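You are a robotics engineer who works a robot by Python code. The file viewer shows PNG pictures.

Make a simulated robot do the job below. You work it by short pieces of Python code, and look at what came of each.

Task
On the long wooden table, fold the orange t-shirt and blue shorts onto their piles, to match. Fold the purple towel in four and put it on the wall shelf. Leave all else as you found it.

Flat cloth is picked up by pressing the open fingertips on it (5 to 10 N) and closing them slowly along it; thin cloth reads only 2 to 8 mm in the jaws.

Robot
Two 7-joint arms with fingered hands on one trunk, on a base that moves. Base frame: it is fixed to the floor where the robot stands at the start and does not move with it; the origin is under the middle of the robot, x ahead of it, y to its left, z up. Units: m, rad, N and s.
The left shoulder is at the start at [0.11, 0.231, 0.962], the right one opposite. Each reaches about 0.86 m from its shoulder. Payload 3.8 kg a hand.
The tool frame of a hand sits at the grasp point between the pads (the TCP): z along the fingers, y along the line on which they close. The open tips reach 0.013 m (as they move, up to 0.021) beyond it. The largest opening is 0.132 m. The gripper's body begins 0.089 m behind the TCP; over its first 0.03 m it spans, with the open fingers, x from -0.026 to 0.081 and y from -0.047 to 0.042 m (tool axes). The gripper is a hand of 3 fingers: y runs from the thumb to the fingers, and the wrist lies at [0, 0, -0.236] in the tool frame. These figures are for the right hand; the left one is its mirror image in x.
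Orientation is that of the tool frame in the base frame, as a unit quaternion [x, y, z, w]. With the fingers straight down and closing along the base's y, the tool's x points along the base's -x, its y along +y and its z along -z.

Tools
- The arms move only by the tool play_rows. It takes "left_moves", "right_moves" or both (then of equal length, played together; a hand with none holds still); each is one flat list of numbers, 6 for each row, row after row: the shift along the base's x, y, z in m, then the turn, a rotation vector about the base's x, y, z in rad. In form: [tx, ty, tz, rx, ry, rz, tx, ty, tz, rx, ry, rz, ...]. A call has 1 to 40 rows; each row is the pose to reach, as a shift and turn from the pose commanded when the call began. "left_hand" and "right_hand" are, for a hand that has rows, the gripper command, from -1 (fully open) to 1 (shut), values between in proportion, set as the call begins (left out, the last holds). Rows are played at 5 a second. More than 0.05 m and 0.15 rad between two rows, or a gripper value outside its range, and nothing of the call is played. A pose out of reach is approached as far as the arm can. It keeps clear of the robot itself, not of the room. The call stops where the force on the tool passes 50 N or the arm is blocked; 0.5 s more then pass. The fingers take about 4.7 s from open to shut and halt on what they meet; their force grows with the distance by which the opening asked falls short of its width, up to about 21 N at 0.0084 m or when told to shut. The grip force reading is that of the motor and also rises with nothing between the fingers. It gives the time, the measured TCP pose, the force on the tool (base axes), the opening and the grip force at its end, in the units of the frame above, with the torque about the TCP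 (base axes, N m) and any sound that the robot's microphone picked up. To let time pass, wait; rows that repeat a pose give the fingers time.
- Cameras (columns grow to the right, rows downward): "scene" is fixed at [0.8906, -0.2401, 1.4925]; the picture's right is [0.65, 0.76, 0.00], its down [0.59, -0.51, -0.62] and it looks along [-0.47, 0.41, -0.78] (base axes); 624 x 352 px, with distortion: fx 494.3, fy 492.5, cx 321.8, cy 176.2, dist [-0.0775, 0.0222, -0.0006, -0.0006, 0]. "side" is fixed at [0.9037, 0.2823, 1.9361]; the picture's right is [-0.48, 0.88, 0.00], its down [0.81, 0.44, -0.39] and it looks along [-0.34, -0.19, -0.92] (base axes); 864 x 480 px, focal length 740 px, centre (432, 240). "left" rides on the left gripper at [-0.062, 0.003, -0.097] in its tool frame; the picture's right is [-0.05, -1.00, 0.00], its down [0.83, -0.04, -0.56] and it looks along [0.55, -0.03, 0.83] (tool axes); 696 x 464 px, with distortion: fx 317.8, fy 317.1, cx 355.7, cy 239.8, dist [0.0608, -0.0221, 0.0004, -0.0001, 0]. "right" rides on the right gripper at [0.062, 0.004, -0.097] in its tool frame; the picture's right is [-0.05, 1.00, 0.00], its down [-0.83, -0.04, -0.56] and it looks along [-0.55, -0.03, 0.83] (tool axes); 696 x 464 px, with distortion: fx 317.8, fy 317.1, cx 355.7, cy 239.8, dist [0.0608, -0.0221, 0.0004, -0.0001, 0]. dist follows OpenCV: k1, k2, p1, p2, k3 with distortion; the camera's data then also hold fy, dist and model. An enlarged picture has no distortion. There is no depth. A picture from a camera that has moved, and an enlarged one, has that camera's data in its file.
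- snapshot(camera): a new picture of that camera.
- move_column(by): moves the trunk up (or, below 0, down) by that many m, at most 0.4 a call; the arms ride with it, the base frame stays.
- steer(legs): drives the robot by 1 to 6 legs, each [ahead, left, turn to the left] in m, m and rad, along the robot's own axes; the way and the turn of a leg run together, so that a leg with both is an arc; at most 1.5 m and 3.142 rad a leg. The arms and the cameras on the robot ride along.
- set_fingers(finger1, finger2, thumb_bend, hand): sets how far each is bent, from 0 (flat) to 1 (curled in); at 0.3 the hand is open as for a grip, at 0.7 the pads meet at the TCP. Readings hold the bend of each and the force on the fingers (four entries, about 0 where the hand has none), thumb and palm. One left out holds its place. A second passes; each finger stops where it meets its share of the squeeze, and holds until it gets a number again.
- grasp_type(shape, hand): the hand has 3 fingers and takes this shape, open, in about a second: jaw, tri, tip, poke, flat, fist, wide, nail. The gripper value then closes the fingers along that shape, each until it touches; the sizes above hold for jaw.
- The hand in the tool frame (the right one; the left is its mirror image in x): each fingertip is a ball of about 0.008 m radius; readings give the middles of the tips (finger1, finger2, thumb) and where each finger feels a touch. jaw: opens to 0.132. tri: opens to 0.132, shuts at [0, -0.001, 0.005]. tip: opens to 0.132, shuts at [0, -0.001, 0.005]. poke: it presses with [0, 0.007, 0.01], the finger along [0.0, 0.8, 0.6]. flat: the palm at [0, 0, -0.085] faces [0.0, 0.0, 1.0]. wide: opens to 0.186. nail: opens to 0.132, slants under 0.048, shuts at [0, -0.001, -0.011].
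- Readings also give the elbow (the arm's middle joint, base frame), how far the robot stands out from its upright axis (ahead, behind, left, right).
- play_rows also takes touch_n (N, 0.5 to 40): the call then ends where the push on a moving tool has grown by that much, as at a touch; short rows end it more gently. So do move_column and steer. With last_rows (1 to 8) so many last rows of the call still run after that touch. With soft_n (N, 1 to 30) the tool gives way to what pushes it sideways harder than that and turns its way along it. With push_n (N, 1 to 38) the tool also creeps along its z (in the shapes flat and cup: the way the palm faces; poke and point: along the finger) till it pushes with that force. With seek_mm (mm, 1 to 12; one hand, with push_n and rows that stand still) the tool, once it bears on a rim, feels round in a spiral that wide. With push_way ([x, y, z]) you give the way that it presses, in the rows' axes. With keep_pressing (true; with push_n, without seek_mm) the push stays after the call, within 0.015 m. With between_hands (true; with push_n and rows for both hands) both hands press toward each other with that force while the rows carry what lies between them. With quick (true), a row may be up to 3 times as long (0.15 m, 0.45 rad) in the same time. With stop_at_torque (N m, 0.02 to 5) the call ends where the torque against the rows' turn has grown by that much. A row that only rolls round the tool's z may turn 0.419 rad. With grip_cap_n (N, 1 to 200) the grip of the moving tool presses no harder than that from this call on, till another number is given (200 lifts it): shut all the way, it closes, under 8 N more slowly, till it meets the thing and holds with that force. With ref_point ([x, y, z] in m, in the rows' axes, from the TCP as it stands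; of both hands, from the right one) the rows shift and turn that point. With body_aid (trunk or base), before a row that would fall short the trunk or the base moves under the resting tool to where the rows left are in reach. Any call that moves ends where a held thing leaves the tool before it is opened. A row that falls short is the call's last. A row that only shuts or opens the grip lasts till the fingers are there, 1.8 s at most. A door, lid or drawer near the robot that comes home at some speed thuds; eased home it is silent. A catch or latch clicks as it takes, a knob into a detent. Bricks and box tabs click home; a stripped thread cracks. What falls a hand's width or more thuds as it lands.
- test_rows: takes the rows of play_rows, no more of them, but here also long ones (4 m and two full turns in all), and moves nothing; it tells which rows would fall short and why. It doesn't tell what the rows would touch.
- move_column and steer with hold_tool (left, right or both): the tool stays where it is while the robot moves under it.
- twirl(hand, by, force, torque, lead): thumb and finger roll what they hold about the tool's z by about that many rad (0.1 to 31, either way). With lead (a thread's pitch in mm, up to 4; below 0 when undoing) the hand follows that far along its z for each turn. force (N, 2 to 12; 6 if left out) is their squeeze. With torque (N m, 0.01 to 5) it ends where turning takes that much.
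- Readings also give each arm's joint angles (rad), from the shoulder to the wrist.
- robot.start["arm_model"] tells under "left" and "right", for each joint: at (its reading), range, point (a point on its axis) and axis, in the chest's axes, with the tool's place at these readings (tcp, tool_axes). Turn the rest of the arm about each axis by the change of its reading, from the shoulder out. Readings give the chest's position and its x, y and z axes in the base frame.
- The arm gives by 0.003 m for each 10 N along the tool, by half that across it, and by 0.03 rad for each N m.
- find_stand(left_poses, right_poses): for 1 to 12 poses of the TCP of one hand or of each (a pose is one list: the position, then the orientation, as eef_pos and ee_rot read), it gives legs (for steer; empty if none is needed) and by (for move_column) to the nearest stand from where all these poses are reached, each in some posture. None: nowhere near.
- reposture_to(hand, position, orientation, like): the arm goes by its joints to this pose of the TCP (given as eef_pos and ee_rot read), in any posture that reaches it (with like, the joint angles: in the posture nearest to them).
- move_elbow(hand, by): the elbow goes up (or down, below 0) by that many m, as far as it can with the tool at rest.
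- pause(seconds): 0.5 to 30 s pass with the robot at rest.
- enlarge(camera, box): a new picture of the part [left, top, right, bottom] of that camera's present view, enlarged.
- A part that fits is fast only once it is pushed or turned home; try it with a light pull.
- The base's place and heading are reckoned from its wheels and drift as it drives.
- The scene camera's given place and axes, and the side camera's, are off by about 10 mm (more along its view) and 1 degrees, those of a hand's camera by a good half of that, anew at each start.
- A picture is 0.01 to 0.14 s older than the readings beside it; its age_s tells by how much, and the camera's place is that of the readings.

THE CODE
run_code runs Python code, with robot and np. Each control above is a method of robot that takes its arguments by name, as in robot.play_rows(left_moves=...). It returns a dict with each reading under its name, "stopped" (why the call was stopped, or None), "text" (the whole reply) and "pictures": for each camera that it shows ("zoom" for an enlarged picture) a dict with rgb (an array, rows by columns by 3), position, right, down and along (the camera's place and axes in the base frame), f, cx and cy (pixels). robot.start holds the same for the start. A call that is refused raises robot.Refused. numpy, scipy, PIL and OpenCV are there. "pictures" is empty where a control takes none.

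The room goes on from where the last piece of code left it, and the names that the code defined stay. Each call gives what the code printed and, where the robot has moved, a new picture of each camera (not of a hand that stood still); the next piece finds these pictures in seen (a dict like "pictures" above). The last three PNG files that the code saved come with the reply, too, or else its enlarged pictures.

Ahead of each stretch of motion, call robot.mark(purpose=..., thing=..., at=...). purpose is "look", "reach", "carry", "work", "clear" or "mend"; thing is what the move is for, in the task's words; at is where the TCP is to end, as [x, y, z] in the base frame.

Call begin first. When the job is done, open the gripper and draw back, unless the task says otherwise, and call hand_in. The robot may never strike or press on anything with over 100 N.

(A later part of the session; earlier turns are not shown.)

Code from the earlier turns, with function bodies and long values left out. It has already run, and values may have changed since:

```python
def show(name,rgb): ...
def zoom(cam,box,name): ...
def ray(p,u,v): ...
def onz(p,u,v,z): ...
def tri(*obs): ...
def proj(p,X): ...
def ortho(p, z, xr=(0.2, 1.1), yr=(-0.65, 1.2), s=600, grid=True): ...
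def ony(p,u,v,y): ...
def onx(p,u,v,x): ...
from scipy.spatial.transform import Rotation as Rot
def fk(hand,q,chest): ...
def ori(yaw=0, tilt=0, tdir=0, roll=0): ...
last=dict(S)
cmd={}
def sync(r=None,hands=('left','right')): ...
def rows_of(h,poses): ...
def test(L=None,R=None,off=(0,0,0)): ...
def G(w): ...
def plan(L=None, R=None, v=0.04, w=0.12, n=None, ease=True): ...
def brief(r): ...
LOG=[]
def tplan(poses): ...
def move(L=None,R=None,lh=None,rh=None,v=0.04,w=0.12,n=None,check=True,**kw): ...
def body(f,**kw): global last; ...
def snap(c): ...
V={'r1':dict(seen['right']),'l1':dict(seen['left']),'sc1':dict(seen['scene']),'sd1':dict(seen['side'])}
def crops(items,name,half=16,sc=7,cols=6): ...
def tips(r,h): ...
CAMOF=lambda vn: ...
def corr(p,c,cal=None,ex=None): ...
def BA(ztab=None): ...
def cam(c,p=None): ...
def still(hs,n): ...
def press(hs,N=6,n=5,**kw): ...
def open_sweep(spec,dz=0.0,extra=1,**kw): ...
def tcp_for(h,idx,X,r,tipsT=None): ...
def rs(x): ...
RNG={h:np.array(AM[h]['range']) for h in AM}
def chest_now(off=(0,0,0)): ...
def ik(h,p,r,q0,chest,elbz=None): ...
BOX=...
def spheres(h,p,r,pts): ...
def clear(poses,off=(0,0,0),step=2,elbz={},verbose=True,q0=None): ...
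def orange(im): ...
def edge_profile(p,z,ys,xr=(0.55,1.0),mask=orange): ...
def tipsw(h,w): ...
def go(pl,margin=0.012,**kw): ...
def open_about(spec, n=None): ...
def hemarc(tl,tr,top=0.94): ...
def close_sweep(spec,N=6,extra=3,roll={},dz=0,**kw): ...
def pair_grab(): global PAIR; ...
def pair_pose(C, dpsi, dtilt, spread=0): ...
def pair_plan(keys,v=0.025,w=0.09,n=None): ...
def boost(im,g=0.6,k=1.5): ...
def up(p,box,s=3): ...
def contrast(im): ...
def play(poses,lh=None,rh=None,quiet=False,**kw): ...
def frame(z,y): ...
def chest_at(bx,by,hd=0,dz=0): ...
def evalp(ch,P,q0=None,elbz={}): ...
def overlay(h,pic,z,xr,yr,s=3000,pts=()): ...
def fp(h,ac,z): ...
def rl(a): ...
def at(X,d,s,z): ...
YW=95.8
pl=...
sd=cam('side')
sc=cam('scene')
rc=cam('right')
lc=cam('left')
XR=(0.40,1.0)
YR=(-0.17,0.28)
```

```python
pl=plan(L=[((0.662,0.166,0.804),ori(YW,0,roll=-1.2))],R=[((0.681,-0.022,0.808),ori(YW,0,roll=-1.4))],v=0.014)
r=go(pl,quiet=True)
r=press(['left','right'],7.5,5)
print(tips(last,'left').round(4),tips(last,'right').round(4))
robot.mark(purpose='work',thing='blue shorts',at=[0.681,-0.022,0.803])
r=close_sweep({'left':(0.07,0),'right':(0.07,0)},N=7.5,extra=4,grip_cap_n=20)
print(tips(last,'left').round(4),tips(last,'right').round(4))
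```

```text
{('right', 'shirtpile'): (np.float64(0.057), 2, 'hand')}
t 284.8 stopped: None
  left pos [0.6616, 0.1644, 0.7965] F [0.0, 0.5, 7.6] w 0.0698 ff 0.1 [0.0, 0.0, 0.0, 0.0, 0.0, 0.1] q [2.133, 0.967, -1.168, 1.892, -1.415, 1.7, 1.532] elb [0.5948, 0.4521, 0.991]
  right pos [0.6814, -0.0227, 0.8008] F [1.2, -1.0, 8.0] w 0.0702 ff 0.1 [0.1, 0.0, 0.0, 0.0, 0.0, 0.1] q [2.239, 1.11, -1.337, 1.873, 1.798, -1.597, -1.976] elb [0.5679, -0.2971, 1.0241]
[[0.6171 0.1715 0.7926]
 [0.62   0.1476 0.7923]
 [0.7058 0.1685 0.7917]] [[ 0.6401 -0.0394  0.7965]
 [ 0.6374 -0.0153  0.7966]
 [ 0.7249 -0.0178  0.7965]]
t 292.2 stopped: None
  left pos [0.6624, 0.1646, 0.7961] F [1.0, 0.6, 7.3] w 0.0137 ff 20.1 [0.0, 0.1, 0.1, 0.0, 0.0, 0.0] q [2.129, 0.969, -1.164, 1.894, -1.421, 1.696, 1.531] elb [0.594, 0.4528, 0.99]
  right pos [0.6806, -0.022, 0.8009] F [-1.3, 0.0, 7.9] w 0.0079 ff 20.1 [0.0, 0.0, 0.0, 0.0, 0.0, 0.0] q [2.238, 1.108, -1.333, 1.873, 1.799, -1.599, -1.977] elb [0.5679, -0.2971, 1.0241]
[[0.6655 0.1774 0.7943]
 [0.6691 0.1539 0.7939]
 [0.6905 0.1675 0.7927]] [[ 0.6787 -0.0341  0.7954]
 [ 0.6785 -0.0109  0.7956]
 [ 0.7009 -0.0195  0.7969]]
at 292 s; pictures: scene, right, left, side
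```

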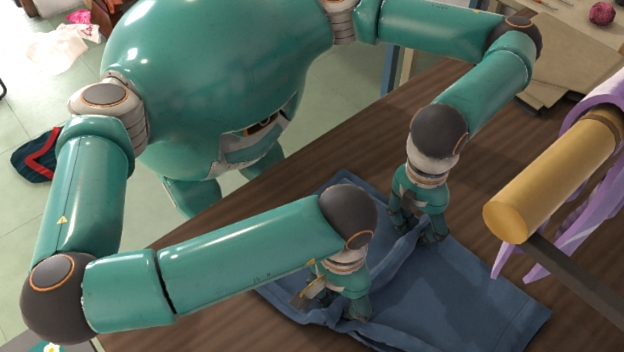

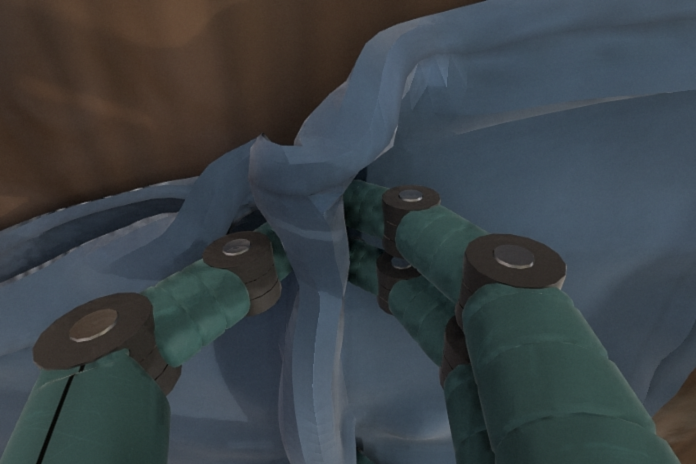

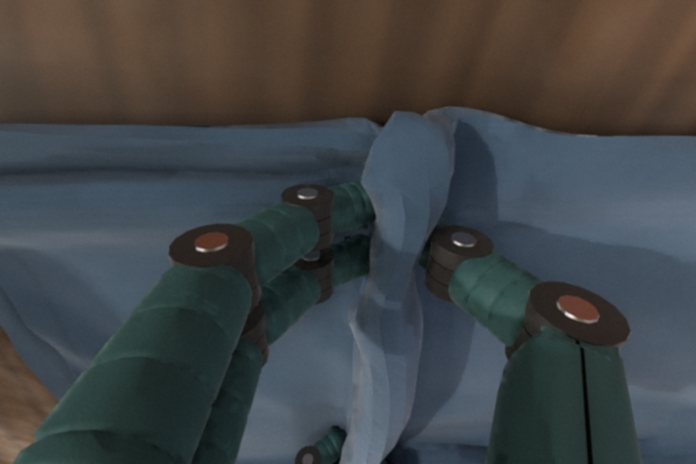

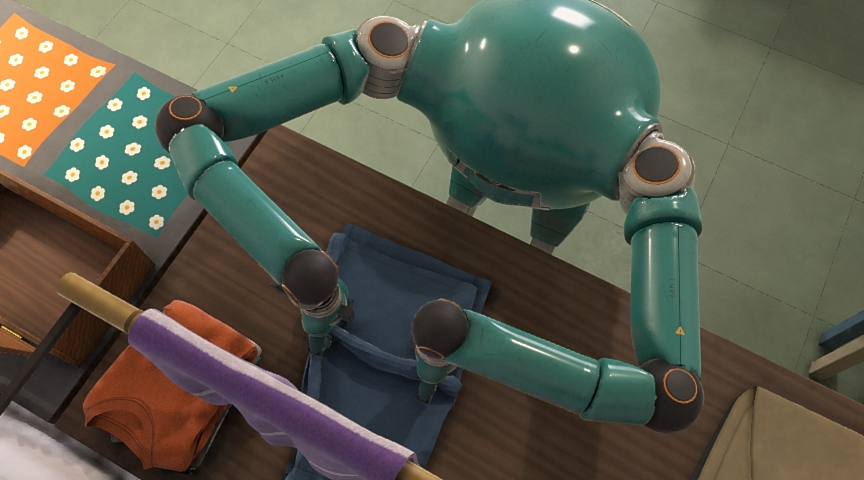

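```python
robot.mark(purpose='carry',thing='blue shorts',at=[0.68,-0.022,0.90])
cmd['left']=(cmd['left'][0],cmd['left'][1]); pair_grab(); C=PAIR['C']; print(PAIR['C'],PAIR['a'])
pl=plan(L=[(cmd['left'][0]+[0,0.001,0.10],cmd['left'][1])],R=[(cmd['right'][0]+[0,-0.001,0.10],cmd['right'][1])],v=0.016)
r=go(pl)
```

```text
[0.6715 0.0713 0.7985] [-0.09707419  0.99527715  0.        ]
{('right', 'shirtpile'): (np.float64(0.057), 0, 'hand')}
t 294.3 stopped: None
  left pos [0.6616, 0.1653, 0.8925] F [0.5, -1.2, -1.6] w 0.0122 ff 20.4 [0.0, 0.0, 0.1, 0.0, 0.0, 0.0] q [2.389, 1.0, -1.225, 1.777, -1.199, 1.763, 1.475] elb [0.581, 0.445, 1.062]
  right pos [0.6811, -0.0237, 0.8973] F [0.2, 1.2, -1.3] w 0.0076 ff 20.0 [0.0, 0.0, 0.1, 0.0, 0.0, 0.0] q [2.396, 1.1, -1.265, 1.745, 1.946, -1.778, -2.018] elb [0.5619, -0.2859, 1.066]
at 294 s; pictures: scene, right, left, side
```

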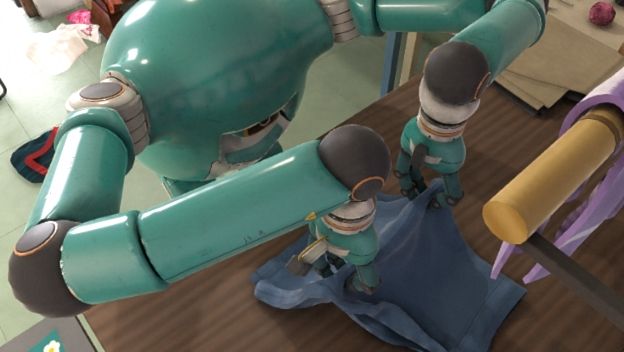

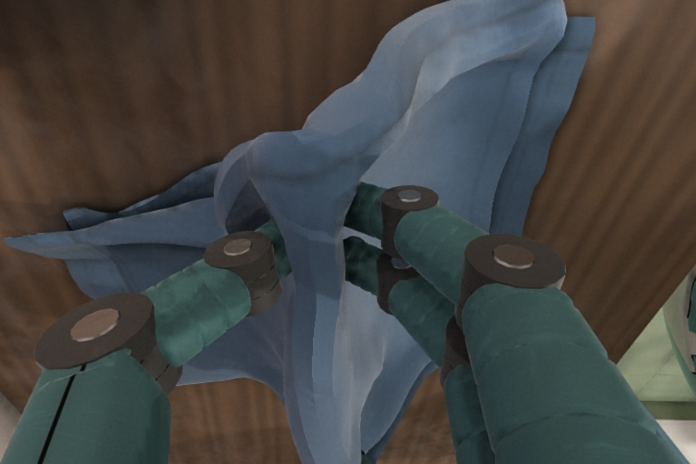

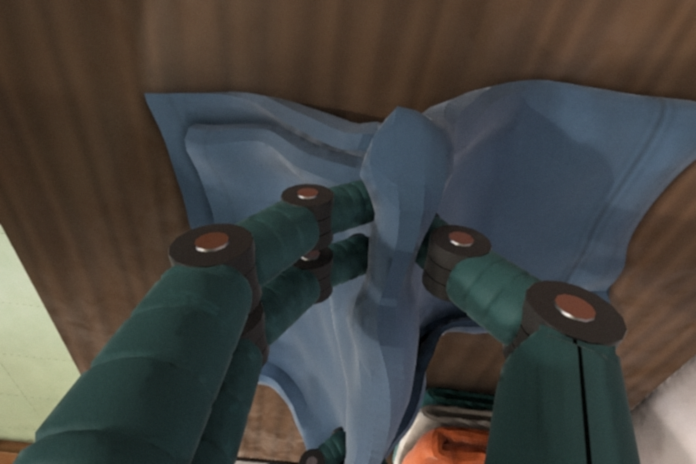

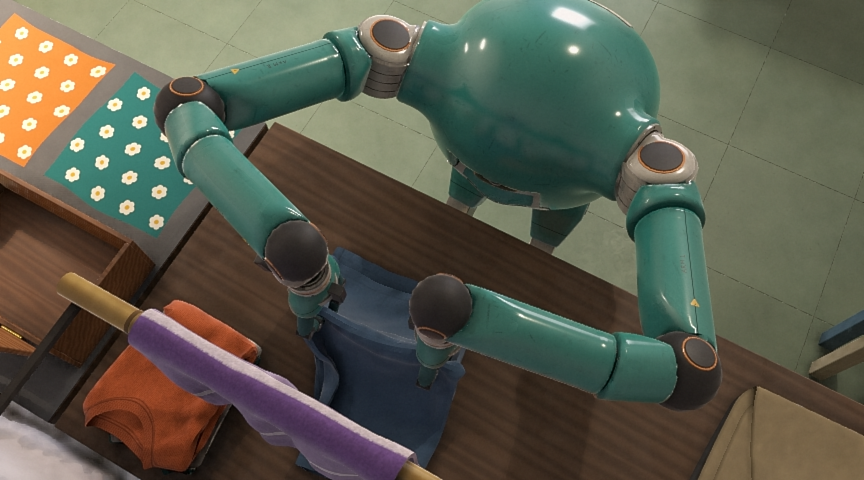

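```python
z=zoom('scene',[230,190,540,352],'z2.png'); show('z2.png',boost(z['rgb']))
pair_grab(); print(PAIR['C'])
q0={h:last[h+'_joint angles'] for h in cmd}
for bx,by,hd in ((0.0,0.60,0),(-0.06,0.60,0),(0.06,0.60,0),(0.0,0.58,12)):
    print('base',bx,by,hd); ch=chest_at(bx,by,hd)
    for C,t in (((0.64,0.745,1.09),45),((0.63,0.745,0.97),45),((0.49,0.745,0.835),60)):
        q=evalp(ch,pair_pose(C,-5.6,t),q0=q0)
```

```text
[0.6715 0.0713 0.8985]
base 0.0 0.6 0
  left err 0.0 0.0 q [ 2.58  1.35 -1.19  1.62 -1.71  1.58  0.83] elb [0.32 1.04 1.1 ] reach 0.472 {}
  right err 0.0 0.0 q [ 2.81  0.62 -1.4   1.19  1.42 -1.59 -1.99] elb [0.37 0.39 1.16] reach 0.547 {}
  arms (0.096, 'hand', 'hand')
  left err 0.0 0.0 q [ 2.34  1.48 -1.21  1.94 -1.83  1.4   1.03] elb [0.3  1.08 1.06] reach 0.399 {}
  right err 0.0 0.0 q [ 2.6   0.68 -1.4   1.55  1.26 -1.55 -1.72] elb [0.4  0.36 1.1 ] reach 0.485 {}
  arms (0.096, 'hand', 'hand')
  left err 0.051 0.09 q [ 1.09  0.92 -0.    2.49 -2.55  1.86  0.82] elb [0.28 1.05 0.77] reach 0.19 {}
  right err 0.0 0.0 q [ 2.37  0.53 -1.49  2.22  0.81 -1.95 -1.03] elb [0.43 0.4  1.02] reach 0.331 {}
  arms (0.096, 'hand', 'hand')
base -0.06 0.6 0
  left err 0.0 0.0 q [ 2.59  1.23 -1.27  1.36 -1.73  1.49  0.7 ] elb [0.28 1.01 1.11] reach 0.52 {}
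  right err 0.0 0.0 q [ 2.79  0.5  -1.47  0.86  1.44 -1.48 -2.2 ] elb [0.31 0.43 1.15] reach 0.588 {}
  arms (0.096, 'hand', 'hand')
  left err 0.0 0.0 q [ 2.35  1.36 -1.27  1.7  -1.85  1.33  0.92] elb [0.27 1.05 1.06] reach 0.454 {}
  right err 0.0 0.0 q [ 2.59  0.62 -1.45  1.3   1.26 -1.43 -1.88] elb [0.35 0.38 1.1 ] reach 0.53 {}
  arms (0.096, 'hand', 'hand')
  left err 0.009 0.01 q [ 2.95  1.52 -2.49  2.49 -2.68  1.08  1.94] elb [0.2  1.08 1.11] reach 0.245 {}
  right err 0.0 0.0 q [ 2.34  0.6  -1.5   2.08  0.73 -1.8  -1.19] elb [0.37 0.37 1.01] reach 0.366 {}
  arms (0.096, 'hand', 'hand')
base 0.06 0.6 0
  left err 0.0 0.0 q [ 2.58  1.44 -1.11  1.83 -1.65  1.67  0.94] elb [0.35 1.06 1.1 ] reach 0.426 {}
  right err 0.0 0.0 q [ 2.83  0.68 -1.34  1.42  1.44 -1.69 -1.83] elb [0.42 0.37 1.17] reach 0.509 {}
  arms (0.096, 'hand', 'hand')
  left err 0.0 0.0 q [ 2.35  1.58 -1.16  2.15 -1.77  1.46  1.14] elb [0.33 1.1  1.06] reach 0.347 {}
  right err 0.0 0.0 q [ 2.62  0.71 -1.35  1.75  1.29 -1.65 -1.56] elb [0.46 0.35 1.11] reach 0.443 {}
  arms (0.096, 'hand', 'hand')
  left err 0.074 0.15 q [-0.8   2.09  1.57  2.49 -2.26  1.26  1.54] elb [0.28 1.12 1.04] reach 0.159 {}
  right err 0.0 0.0 q [ 2.53  0.42 -1.56  2.32  1.01 -1.99 -0.76] elb [0.47 0.44 1.06] reach 0.304 {}
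  arms (0.096, 'hand', 'hand')
base 0.0 0.58 12
  left err 0.0 0.0 q [ 2.61  1.08 -1.24  1.4  -1.68  1.46  0.72] elb [0.28 1.01 1.11] reach 0.512 {}
  right err 0.0 0.0 q [ 2.77  0.85 -1.39  1.4   1.37 -1.72 -1.87] elb [0.42 0.38 1.15] reach 0.513 {}
  arms (0.096, 'hand', 'hand')
  left err 0.0 0.0 q [ 2.39  1.19 -1.26  1.74 -1.83  1.31  0.94] elb [0.27 1.05 1.06] reach 0.445 {}
  right err 0.0 0.0 q [ 2.56  0.91 -1.38  1.73  1.24 -1.67 -1.62] elb [0.45 0.35 1.1 ] reach 0.448 {}
  arms (0.096, 'hand', 'hand')
  left err 0.017 0.02 q [ 2.95  1.28 -2.45  2.49 -2.71  0.99  2.08] elb [0.21 1.06 1.14] reach 0.236 {}
  right err 0.0 0.0 q [ 2.45  0.67 -1.6   2.32  0.96 -1.99 -0.82] elb [0.46 0.43 1.05] reach 0.302 {}
  arms (0.096, 'hand', 'hand')
at 297 s; pictures: z2.png
```

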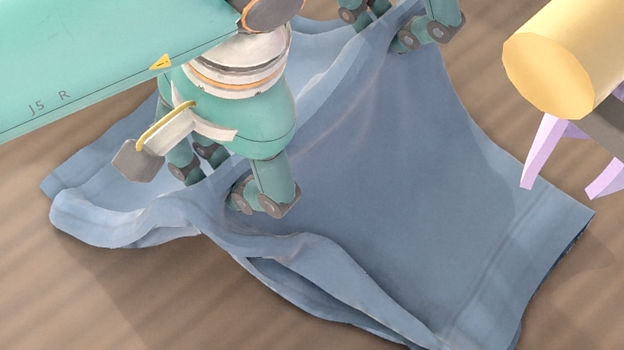

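```python
r215=[r for r in LOG if 214<r['t']<216][0]
def chest_hi(bx,by,hd=0,dz=0,ref=r215):
    Rz=Rot.from_euler('z',hd,degrees=True); b0=ref['robot x, y, heading']; R0_=Rot.from_euler('z',-b0[2])
    rel=R0_.apply(np.array(ref['chest position'])-[b0[0],b0[1],0])
    return (Rz.apply(rel)+[bx,by,dz],[list(Rz.apply(R0_.apply(a))) for a in ref['chest axes']])
for bx,by,hd in ((-0.01,0.59,12),(0.0,0.59,18),(0.02,0.6,15)):
    print('base',bx,by,hd); ch=chest_hi(bx,by,hd,0.025); q=q0
    for C,t in (((0.64,0.745,1.09),30),((0.63,0.745,0.97),40),((0.49,0.745,0.835),60),((0.42,0.745,0.835),60)):
        q=evalp(ch,pair_pose(C,-5.6,t),q0=q)
```

```text
base -0.01 0.59 12
  left err 0.0 0.0 q [ 2.14  0.91 -1.39  1.29 -1.61  1.28  0.69] elb [0.27 1.   1.25] reach 0.532 {}
  right err 0.0 0.0 q [ 2.25  0.79 -1.48  1.37  1.46 -1.47 -1.86] elb [0.41 0.37 1.28] reach 0.517 {}
  arms (0.096, 'hand', 'hand')
  left err 0.0 0.0 q [ 1.89  0.99 -1.43  1.63 -2.03  1.02  1.04] elb [0.26 1.04 1.19] reach 0.47 {}
  right err 0.0 0.0 q [ 2.07  0.79 -1.59  1.67  1.07 -1.34 -1.49] elb [0.43 0.36 1.22] reach 0.461 {}
  arms (0.096, 'hand', 'hand')
  left err 0.019 0.12 q [ 0.41  0.11  0.02  2.14 -2.84  1.11 -0.11] elb [0.02 0.87 0.81] reach 0.346 {}
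  right err 0.0 0.0 q [ 1.8   0.49 -1.84  2.03  0.42 -1.82 -0.82] elb [0.43 0.43 1.1 ] reach 0.379 {}
  arms (0.096, 'hand', 'hand')
  left err 0.014 0.08 q [ 0.19 -0.38  0.21  2.35 -2.84  1.15 -0.64] elb [-0.03  0.71  0.83] reach 0.292 {}
  right err 0.0 0.0 q [ 1.85  0.34 -1.91  2.13  0.54 -1.99 -0.61] elb [0.41 0.48 1.1 ] reach 0.352 {}
  arms (0.096, 'fore', 'fore')
base 0.0 0.59 18
  left err 0.0 0.0 q [ 2.17  0.76 -1.39  1.19 -1.59  1.27  0.64] elb [0.27 0.98 1.25] reach 0.547 {}
  right err 0.0 0.0 q [ 2.23  0.96 -1.47  1.55  1.45 -1.52 -1.76] elb [0.44 0.36 1.28] reach 0.485 {}
  arms (0.096, 'hand', 'hand')
  left err 0.0 0.0 q [ 1.93  0.85 -1.43  1.55 -2.01  1.    0.99] elb [0.25 1.03 1.18] reach 0.485 {}
  right err 0.0 0.0 q [ 2.04  0.95 -1.57  1.82  1.05 -1.41 -1.41] elb [0.46 0.36 1.22] reach 0.427 {}
  arms (0.096, 'hand', 'hand')
  left err 0.018 0.12 q [ 0.6   0.5  -0.35  2.1  -2.84  1.1   0.39] elb [0.04 0.99 0.85] reach 0.357 {}
  right err 0.0 0.0 q [ 1.75  0.58 -1.84  2.12  0.42 -1.93 -0.76] elb [0.46 0.44 1.09] reach 0.354 {}
  arms (0.096, 'hand', 'hand')
  left err 0.015 0.09 q [ 0.2  -0.38  0.12  2.3  -2.84  1.15 -0.67] elb [-0.02  0.71  0.83] reach 0.305 {}
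  right err 0.0 0.0 q [ 1.94  0.33 -2.02  2.21  0.7  -1.99 -0.37] elb [0.43 0.53 1.13] reach 0.334 {}
  arms (0.095, 'fore', 'fore')
base 0.02 0.6 15
  left err 0.0 0.0 q [ 2.16  0.89 -1.38  1.39 -1.62  1.29  0.76] elb [0.29 1.02 1.25] reach 0.515 {}
  right err 0.0 0.0 q [ 2.24  0.93 -1.45  1.6   1.45 -1.52 -1.73] elb [0.45 0.36 1.28] reach 0.476 {}
  arms (0.096, 'hand', 'hand')
  left err 0.0 0.0 q [ 1.91  0.96 -1.43  1.71 -2.07  1.05  1.1 ] elb [0.27 1.05 1.19] reach 0.452 {}
  right err 0.0 0.0 q [ 2.05  0.91 -1.57  1.86  1.05 -1.42 -1.38] elb [0.47 0.36 1.22] reach 0.418 {}
  arms (0.096, 'hand', 'hand')
  left err 0.02 0.12 q [ 0.32 -0.38  0.21  2.19 -2.84  1.12 -0.67] elb [0.03 0.73 0.83] reach 0.333 {}
  right err 0.0 0.0 q [ 1.76  0.52 -1.85  2.15  0.42 -1.95 -0.74] elb [0.46 0.45 1.09] reach 0.349 {}
  arms (0.096, 'hand', 'hand')
  left err 0.015 0.08 q [ 0.08 -0.38  0.09  2.39 -2.84  1.13 -0.65] elb [-0.03  0.71  0.84] reach 0.281 {}
  right err 0.0 0.0 q [ 1.98  0.25 -2.04  2.22  0.74 -1.99 -0.32] elb [0.44 0.55 1.13] reach 0.33 {}
  arms (0.096, 'fore', 'fore')
at 297 s; pictures: none, as the robot has not moved
```

```python
def chest_mix(bx,by,hd,f):
    a=chest_at(bx,by,hd); b=chest_hi(bx,by,hd)
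    Ra=Rot.from_matrix(np.array(a[1]).T); Rb=Rot.from_matrix(np.array(b[1]).T)
    Rm=Ra*Rot.from_rotvec((Ra.inv()*Rb).as_rotvec()*f)
    return (a[0]*(1-f)+b[0]*f,[list(x) for x in Rm.as_matrix().T])
def margin(ch,seq,q0):
    q={h:np.array(q0[h]) for h in q0}; out=[]
    for P in seq:
        row=[]
        for h,(p,r) in P.items():
            q[h],e,er,pts=ik(h,np.array(p,float),r,q[h],ch)
            m=np.minimum(q[h]-RNG[h][:,0],RNG[h][:,1]-q[h]); 
            row.append(f"{h[0]} e{e:.3f} m{m.min():.2f}(j{m.argmin()+1}) q4 {q[h][3]:.2f} ez{pts[3][2]:.2f}")
        out.append(' | '.join(row))
    return out
seq=[pair_pose(C,-5.6,t) for C,t in (((0.63,0.745,1.07),42),((0.62,0.745,0.97),45),((0.55,0.745,0.88),50),((0.49,0.745,0.835),55))]
for f in (0,0.4):
  for bx,by,hd in ((-0.06,0.6,5),(-0.06,0.59,14),(-0.10,0.61,10)):
    print(f,bx,by,hd); print('\n'.join('   '+s for s in margin(chest_mix(bx,by,hd,f),seq,q0)))
```

```text
0 -0.06 0.6 5
   l e0.000 m0.38(j1) q4 1.30 ez1.11 | r e0.000 m0.22(j1) q4 1.08 ez1.14
   l e0.000 m0.56(j1) q4 1.66 ez1.06 | r e0.000 m0.36(j1) q4 1.46 ez1.11
   l e0.000 m0.38(j4) q4 2.14 ez1.03 | r e0.000 m0.45(j1) q4 1.90 ez1.08
   l e0.000 m0.08(j4) q4 2.43 ez1.01 | r e0.000 m0.32(j6) q4 2.13 ez1.06
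0 -0.06 0.59 14
   l e0.000 m0.35(j1) q4 1.08 ez1.12 | r e0.000 m0.25(j1) q4 1.28 ez1.14
   l e0.000 m0.52(j1) q4 1.47 ez1.07 | r e0.000 m0.40(j1) q4 1.62 ez1.10
   l e0.000 m0.53(j4) q4 1.98 ez1.03 | r e0.000 m0.36(j6) q4 2.03 ez1.07
   l e0.000 m0.22(j4) q4 2.29 ez1.00 | r e0.000 m0.20(j6) q4 2.25 ez1.05
0 -0.1 0.61 10
   l e0.000 m0.34(j1) q4 0.91 ez1.12 | r e0.000 m0.26(j1) q4 1.03 ez1.14
   l e0.000 m0.51(j1) q4 1.35 ez1.07 | r e0.000 m0.39(j1) q4 1.43 ez1.10
   l e0.000 m0.62(j4) q4 1.89 ez1.03 | r e0.000 m0.50(j1) q4 1.89 ez1.07
   l e0.000 m0.31(j4) q4 2.21 ez1.01 | r e0.000 m0.35(j6) q4 2.14 ez1.05
0.4 -0.06 0.6 5
   l e0.000 m0.59(j1) q4 1.41 ez1.15 | r e0.000 m0.42(j1) q4 1.20 ez1.18
   l e0.000 m0.77(j1) q4 1.69 ez1.11 | r e0.000 m0.56(j1) q4 1.49 ez1.14
   l e0.000 m0.40(j4) q4 2.11 ez1.07 | r e0.000 m0.53(j6) q4 1.87 ez1.11
   l e0.000 m0.15(j4) q4 2.37 ez1.04 | r e0.000 m0.36(j6) q4 2.07 ez1.08
0.4 -0.06 0.59 14
   l e0.000 m0.56(j1) q4 1.20 ez1.16 | r e0.000 m0.45(j6) q4 1.39 ez1.18
   l e0.000 m0.73(j1) q4 1.51 ez1.11 | r e0.000 m0.54(j6) q4 1.66 ez1.14
   l e0.000 m0.56(j4) q4 1.95 ez1.06 | r e0.000 m0.43(j6) q4 2.01 ez1.10
   l e0.000 m0.24(j5) q4 2.22 ez1.03 | r e0.000 m0.25(j6) q4 2.19 ez1.07
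0.4 -0.1 0.61 10
   l e0.000 m0.55(j1) q4 1.05 ez1.15 | r e0.000 m0.46(j1) q4 1.16 ez1.18
   l e0.000 m0.72(j1) q4 1.38 ez1.11 | r e0.000 m0.60(j1) q4 1.46 ez1.14
   l e0.000 m0.59(j5) q4 1.86 ez1.07 | r e0.000 m0.57(j6) q4 1.86 ez1.10
   l e0.000 m0.26(j5) q4 2.14 ez1.03 | r e0.000 m0.40(j6) q4 2.08 ez1.07
at 297 s; pictures: none, as the robot has not moved
```

```python
robot.mark(purpose='carry',thing='blue shorts',at=[0.66,-0.02,1.10])
r=body(robot.move_column,by=0.065)
C=(cmd['left'][0]+cmd['right'][0])/2
pl=pair_plan([(C,0,0),(C+[0,0,0.07],-1,8),((0.66,0.075,1.10),-8,25)],v=0.02)
r=go(pl)
```

```text
t 298.0 stopped: None
  left pos [0.6616, 0.1659, 0.9564] F [0.3, -0.7, -1.4] w 0.0122 ff 19.6 [0.0, 0.0, 0.0, 0.0, 0.0, 0.1] q [2.18, 0.913, -1.009, 1.73, -1.306, 1.908, 1.487] elb [0.5841, 0.434, 1.0889]
  right pos [0.6816, -0.0236, 0.9615] F [0.6, 0.7, -1.6] w 0.0076 ff 20.2 [0.0, 0.0, 0.0, 0.1, 0.0, 0.0] q [2.087, 0.96, -0.883, 1.684, 1.777, -2.014, -1.983] elb [0.5748, -0.268, 1.0689]
  base [0.1847, 0.0958, -0.012] chest [0.2371, 0.0959, 1.0151] [[0.8513, -0.0054, -0.5247], [0.0063, 1.0, 0.0], [0.5246, -0.0033, 0.8513]] travel [-0.314, 0.167] out [0.56, 0.29, 0.41, 0.43]
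{}
t 300.9 stopped: None
  left pos [0.6652, 0.1703, 1.0987] F [0.4, -0.5, -1.9] w 0.0122 ff 19.9 [0.1, 0.0, 0.0, 0.0, 0.0, 0.0] q [2.623, 1.052, -1.175, 1.806, -1.333, 1.812, 1.346] elb [0.5271, 0.4501, 1.2041]
  right pos [0.6538, -0.0196, 1.1025] F [0.5, 0.8, -1.2] w 0.0076 ff 20.3 [0.0, 0.0, 0.0, 0.0, 0.0, 0.0] q [2.608, 1.131, -1.134, 1.864, 1.822, -1.873, -1.759] elb [0.5119, -0.2859, 1.199]
at 301 s; pictures: scene, right, left, side
```

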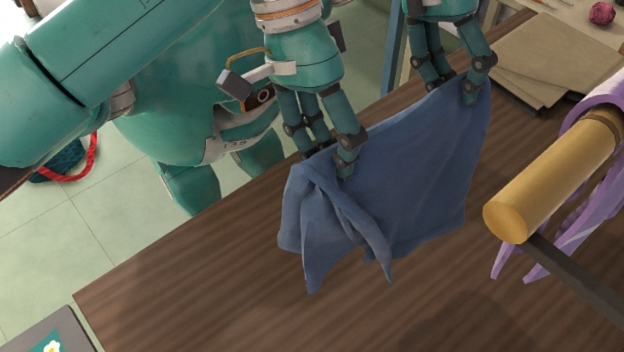

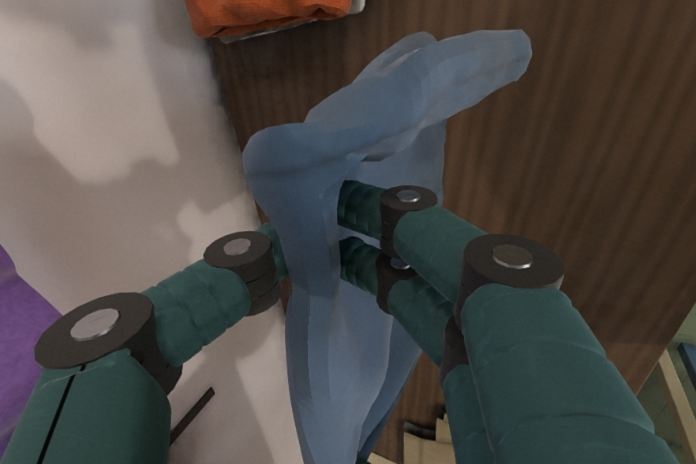

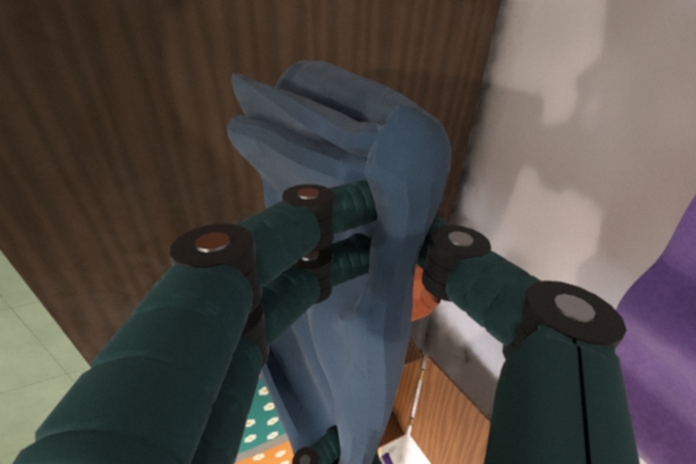

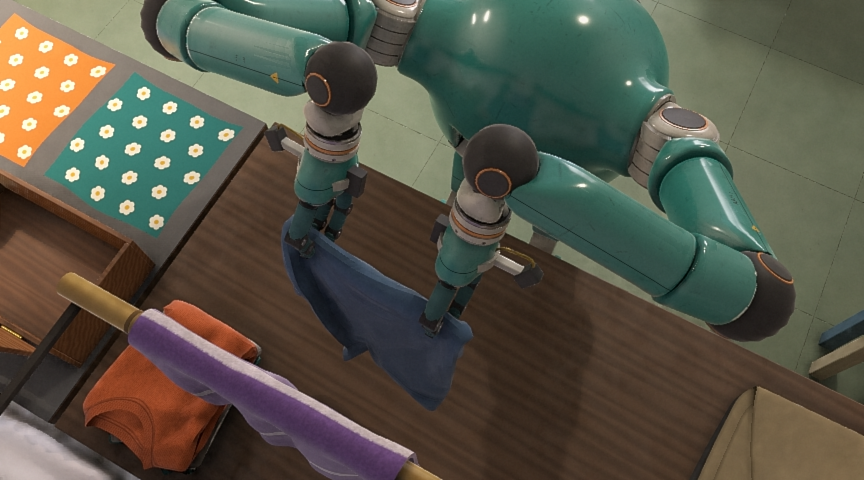

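```python
z1=zoom('scene',[230,70,530,310],'z2.png'); show('z2.png',boost(z1['rgb']))
z2=zoom('side',[250,190,510,420],'z1.png'); show('z1.png',boost(z2['rgb']))
sd=cam('side'); sc=cam('scene'); rc=cam('right'); lc=cam('left')
print('waist outer top',tri((sd,345,360),(sc,390,284)))
print('waist centre',tri((sd,434,409),(sc,464,226)))
print('hem outer',tri((rc,527,45),(sc,279,245)), tri((rc,430,35),(sc,310,293)))
```

```text
waist outer top (array([0.729 , 0.0397, 0.8564]), [0.0002, 0.0002])
waist centre (array([0.7345, 0.1925, 0.8635]), [0.0033, 0.0033])
hem outer (array([ 0.6102, -0.0631,  0.927 ]), [0.001, 0.001]) (array([ 0.6788, -0.0707,  0.8989]), [0.0035, 0.0035])
at 303 s; pictures: z2.png, z1.png
```

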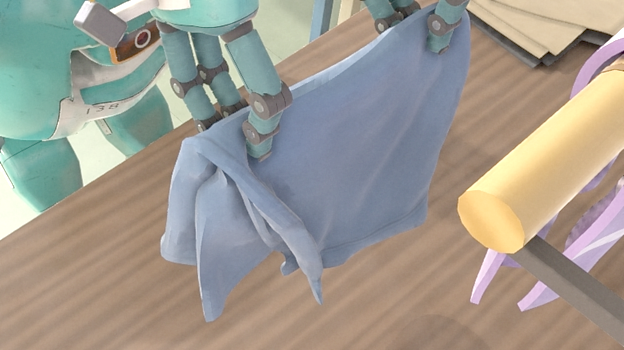

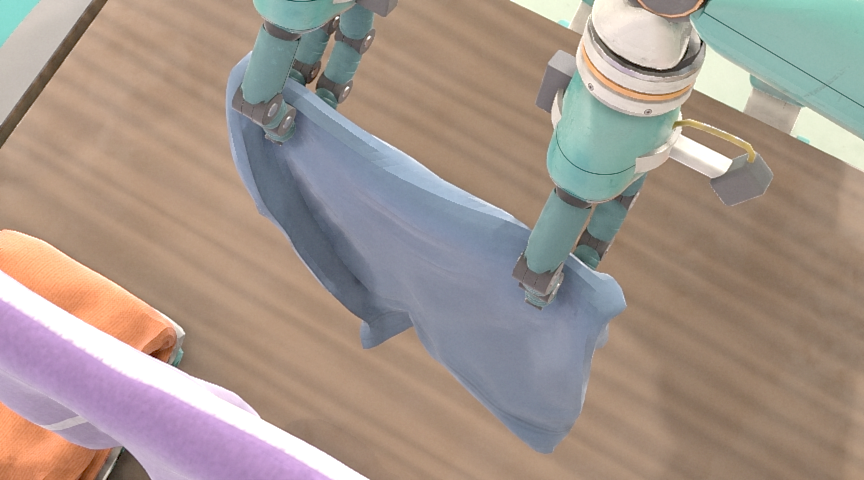

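```python
robot.mark(purpose='carry',thing='blue shorts',at=[0.41,0.57,1.10])
b=last['robot x, y, heading']; th=np.radians(14)-b[2]; D=np.array([-0.07-b[0],0.57-b[1],0])
w=Rot.from_euler('z',-(b[2]+th/2)).apply(D)/np.sinc(th/2/np.pi); print(w,th)
r=body(robot.steer,legs=[[float(w[0]),float(w[1]),float(th)]])
```

```text
[-0.19844977  0.50198749  0.        ] 0.25634609527920615
t 308.5 stopped: None
  left pos [0.3703, 0.7605, 1.0987] F [0.3, -0.3, -1.9] w 0.0122 ff 20.5 [0.0, 0.0, 0.1, 0.1, 0.0, 0.0] q [2.623, 1.051, -1.175, 1.803, -1.332, 1.812, 1.346] elb [0.1679, 0.998, 1.204]
  right pos [0.4064, 0.5743, 1.103] F [-0.2, 0.8, -1.1] w 0.0076 ff 20.4 [0.0, 0.0, 0.0, 0.0, 0.0, 0.1] q [2.608, 1.131, -1.134, 1.862, 1.824, -1.874, -1.761] elb [0.335, 0.2819, 1.1992]
  base [-0.08, 0.5741, 0.242] chest [-0.0264, 0.5834, 1.0148] [[0.8264, 0.2046, -0.5246], [-0.2404, 0.9707, -0.0001], [0.5092, 0.1262, 0.8513]] travel [-0.314, 0.167] out [0.52, 0.29, 0.42, 0.44]
at 309 s; pictures: scene, right, left, side
```

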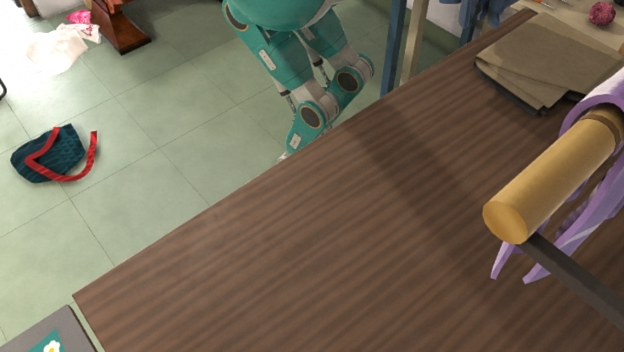

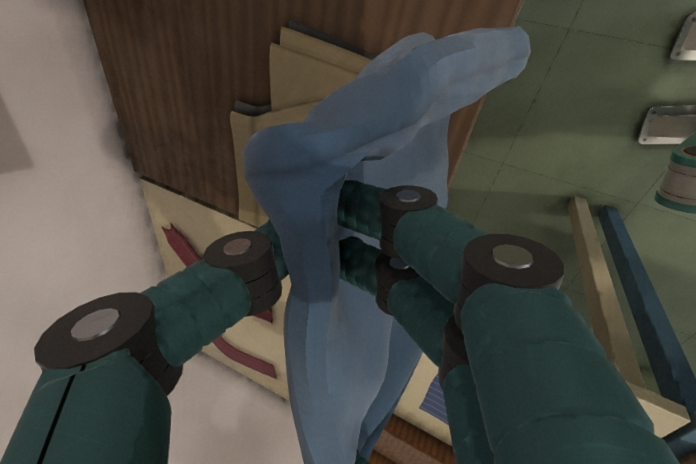

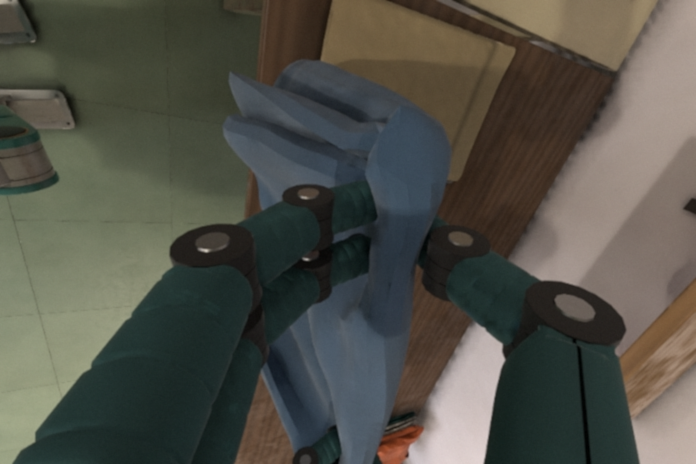

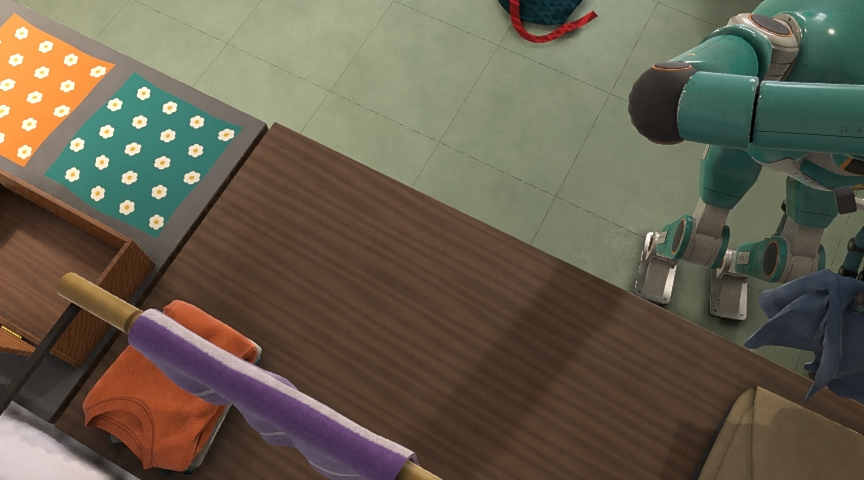

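```python
sd=cam('side'); sc=cam('scene'); rc=cam('right'); lc=cam('left')
V['pl_l']=lc; V['pl_r']=rc
XR=(0.36,0.80);YR=(0.5,0.95)
show('o1.png',np.hstack([boost(ortho(p,0.815,XR,YR,1100)) for p in (lc,rc,sc,sd)]))
print('far-left',tri((lc,516,47),(sc,613,72)) )
print('near-left',tri((lc,333,-3),(sc,546,11)))
print('waist right',tri((lc,459,181),(rc,231,111)))
print('hem corner',tri((rc,282,27),(sc,540,108)))
print(last['left_ft_force'],last['right_ft_force'])
```

```text
far-left (array([0.6973, 0.8665, 0.8008]), [0.0286, 0.0286])
near-left (array([0.459 , 0.8693, 0.8207]), [0.0106, 0.0106])
waist right (array([0.7416, 0.6832, 0.7921]), [0.0012, 0.0012])
hem corner (array([0.6437, 0.5633, 0.8109]), [0.0094, 0.0094])
[0.3, -0.3, -1.9] [-0.2, 0.8, -1.1]
at 309 s; pictures: o1.png
```

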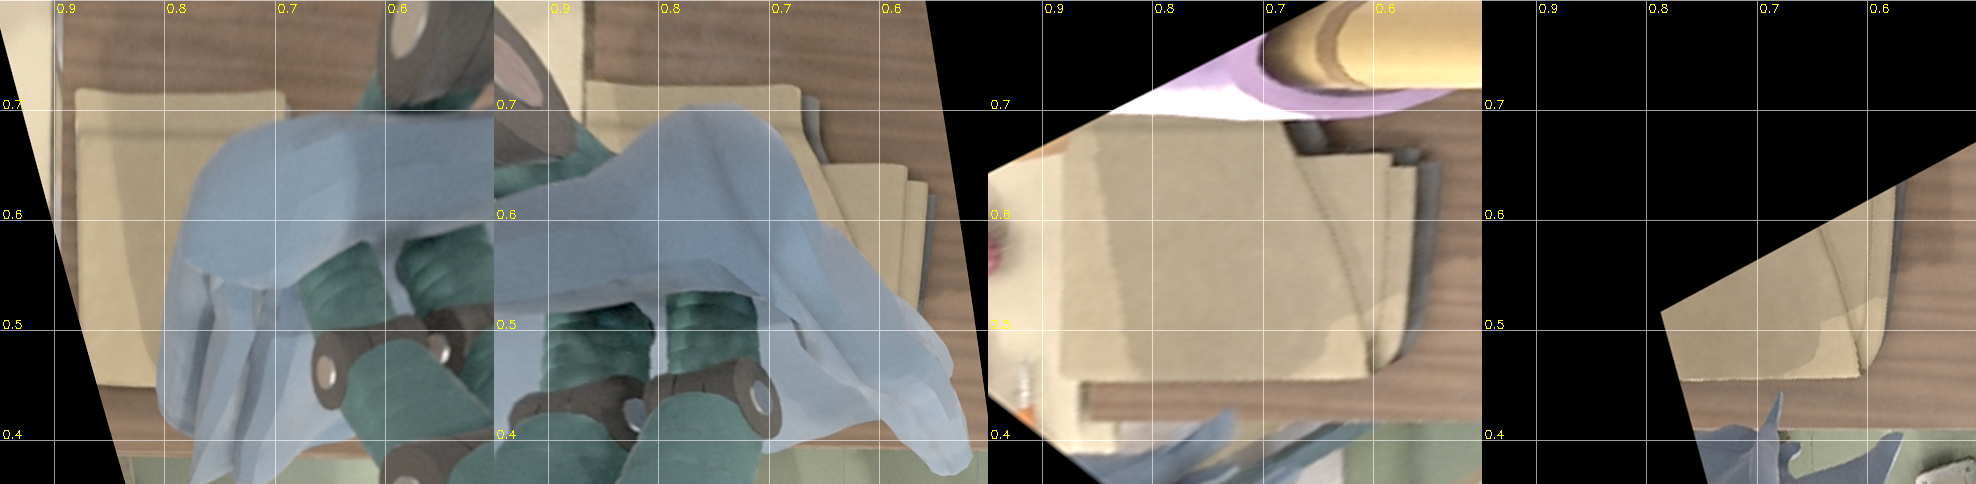

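```python
pair_grab(); C=PAIR['C']; print(C,np.degrees(np.arctan2(-PAIR['a'][0],PAIR['a'][1])))
robot.mark(purpose='carry',thing='blue shorts',at=[0.665,0.644,1.005])
pl=pair_plan([(C,0,0),((0.55,0.728,1.105),-8,14),((0.65,0.739,1.08),-10.5,22),((0.665,0.739,1.005),-10.5,22)],v=0.022)
print(len(pl['left']))
r=go(pl)
```

```text
[0.38835 0.6674  1.10085] 10.972240237811638
21
{}
t 314.2 stopped: None
  left pos [0.6653, 0.8337, 1.0027] F [0.6, -0.2, -1.5] w 0.0122 ff 19.9 [0.0, 0.0, 0.0, 0.0, 0.0, 0.0] q [2.265, 0.846, -1.29, 1.161, -1.873, 1.115, 0.693] elb [0.239, 0.9719, 1.1021]
  right pos [0.6651, 0.6444, 1.0063] F [0.0, 0.1, -0.6] w 0.0076 ff 20.1 [0.1, 0.0, 0.1, 0.0, 0.1, 0.0] q [2.375, 0.846, -1.429, 1.346, 1.117, -1.424, -1.883] elb [0.381, 0.3689, 1.1299]
at 314 s; pictures: scene, right, left, side
```

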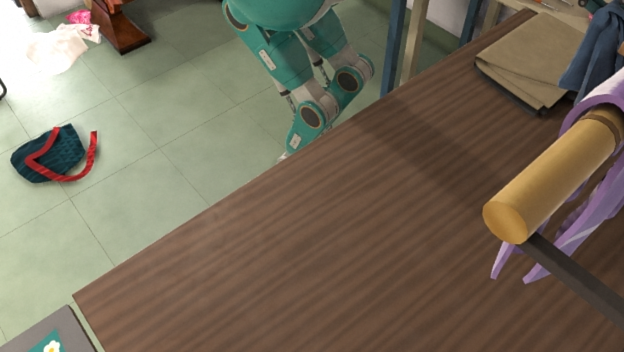

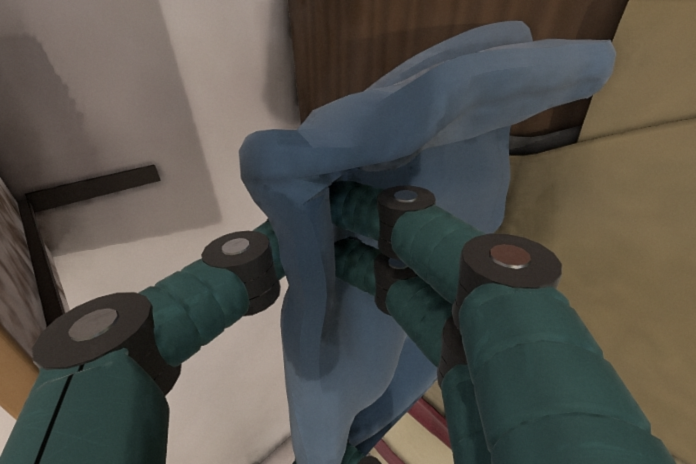

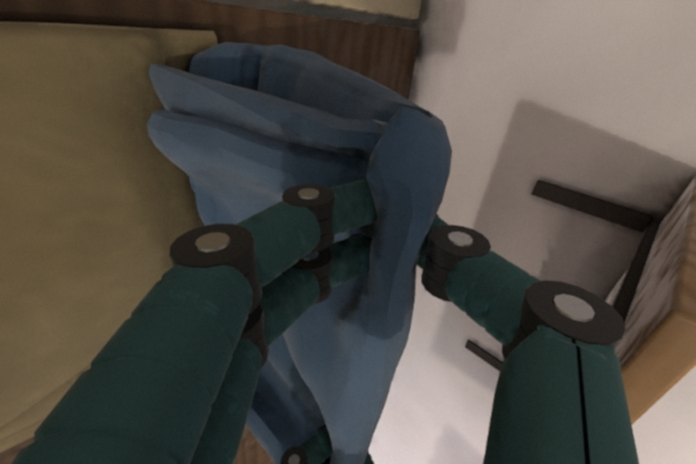

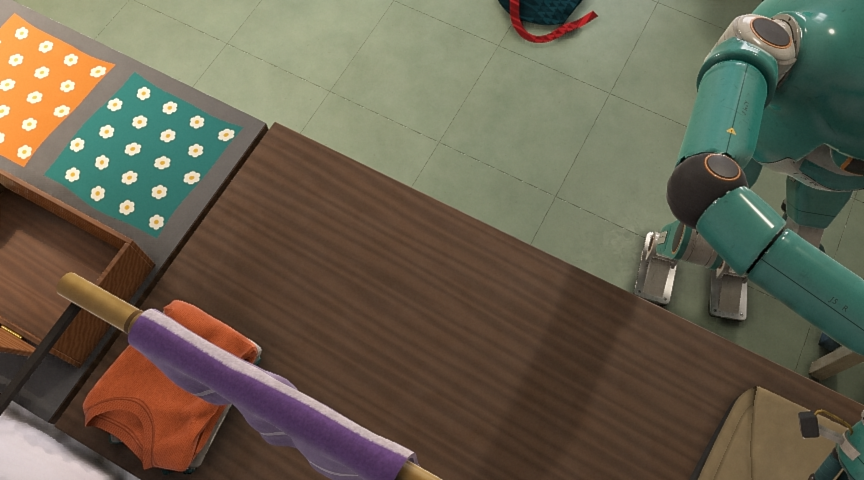

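```python
sd=cam('side'); sc=cam('scene'); rc=cam('right'); lc=cam('left')
z1=zoom('left',[110,0,440,220],'z1.png'); show('z1.png',boost(z1['rgb']))
z2=zoom('scene',[500,0,624,125],'z2.png'); show('z2.png',boost(z2['rgb']))
for nm,uv in dict(h1=(152,68),h2=(150,125),w=(192,62),w2=(222,44),w3=(262,46)).items(): print(nm,[onz(lc,*uv,z).round(3) for z in (0.785,0.82,0.85)])
for nm,uv in dict(h1=(612,45),h2=(525,25),h3=(508,150)).items(): print(nm,[onz(rc,*uv,z).round(3) for z in (0.785,0.82,0.85)])
print(tri((rc,612,60),(sc,560,85)))
```

```text
h1 [array([0.68 , 0.862, 0.785]), array([0.669, 0.866, 0.82 ]), array([0.659, 0.87 , 0.85 ])]
h2 [array([0.669, 0.823, 0.785]), array([0.659, 0.833, 0.82 ]), array([0.651, 0.84 , 0.85 ])]
w [array([0.709, 0.866, 0.785]), array([0.694, 0.87 , 0.82 ]), array([0.682, 0.873, 0.85 ])]
w2 [array([0.735, 0.878, 0.785]), array([0.718, 0.881, 0.82 ]), array([0.702, 0.883, 0.85 ])]
w3 [array([0.772, 0.878, 0.785]), array([0.75 , 0.881, 0.82 ]), array([0.73 , 0.883, 0.85 ])]
h1 [array([0.657, 0.599, 0.785]), array([0.649, 0.597, 0.82 ]), array([0.643, 0.595, 0.85 ])]
h2 [array([0.714, 0.588, 0.785]), array([0.699, 0.587, 0.82 ]), array([0.687, 0.586, 0.85 ])]
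h3 [array([0.703, 0.676, 0.785]), array([0.69 , 0.664, 0.82 ]), array([0.678, 0.654, 0.85 ])]
(array([0.6467, 0.6047, 0.8567]), [0.0082, 0.0082])
at 315 s; pictures: z1.png, z2.png
```

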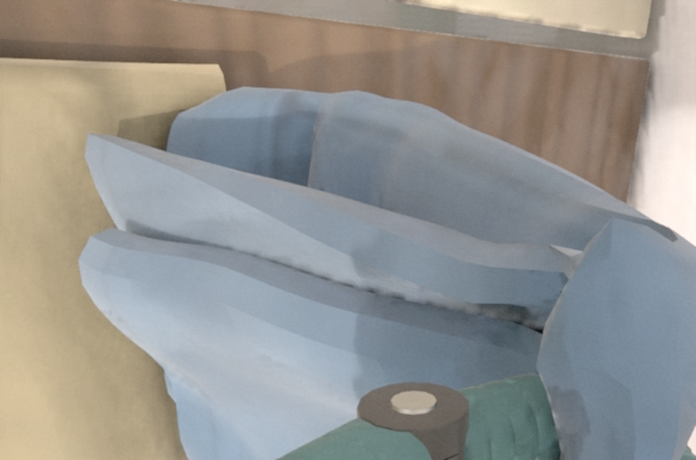

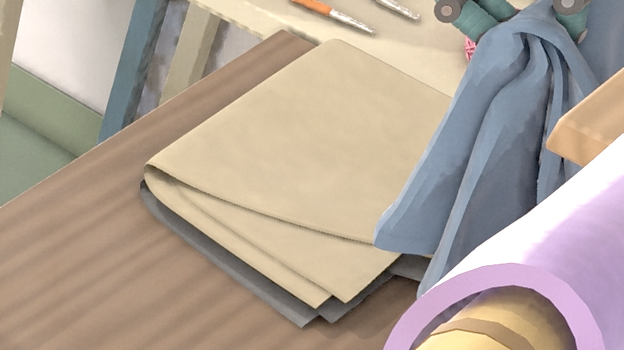

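```python
robot.mark(purpose='carry',thing='blue shorts',at=[0.705,0.644,1.035])
pl=pair_plan([((0.665,0.739,1.005),-10.5,22),((0.68,0.739,1.035),-10.5,23),((0.706,0.739,1.04),-10.5,24)],v=0.012)
r=go(pl)
z1=zoom('left',[110,0,440,220],'z1.png'); show('z1.png',boost(z1['rgb']))
```

```text
{('left', 'shelf'): (np.float64(0.056), 6, 'hand'), ('right', 'shelf'): (np.float64(0.05), 6, 'hand')}
t 316.3 stopped: None
  left pos [0.7059, 0.834, 1.0383] F [0.3, 0.1, -1.8] w 0.0122 ff 19.8 [0.1, 0.0, 0.0, 0.0, 0.1, 0.1] q [2.328, 0.686, -1.258, 0.805, -1.824, 1.089, 0.483] elb [0.2579, 0.9212, 1.1119]
  right pos [0.706, 0.6443, 1.0417] F [0.0, 0.5, -1.3] w 0.0076 ff 19.9 [0.1, 0.0, 0.0, 0.0, 0.0, 0.0] q [2.402, 0.777, -1.408, 1.105, 1.115, -1.368, -2.049] elb [0.3779, 0.3921, 1.1359]
at 317 s; pictures: scene, right, left, side, z1.png
```

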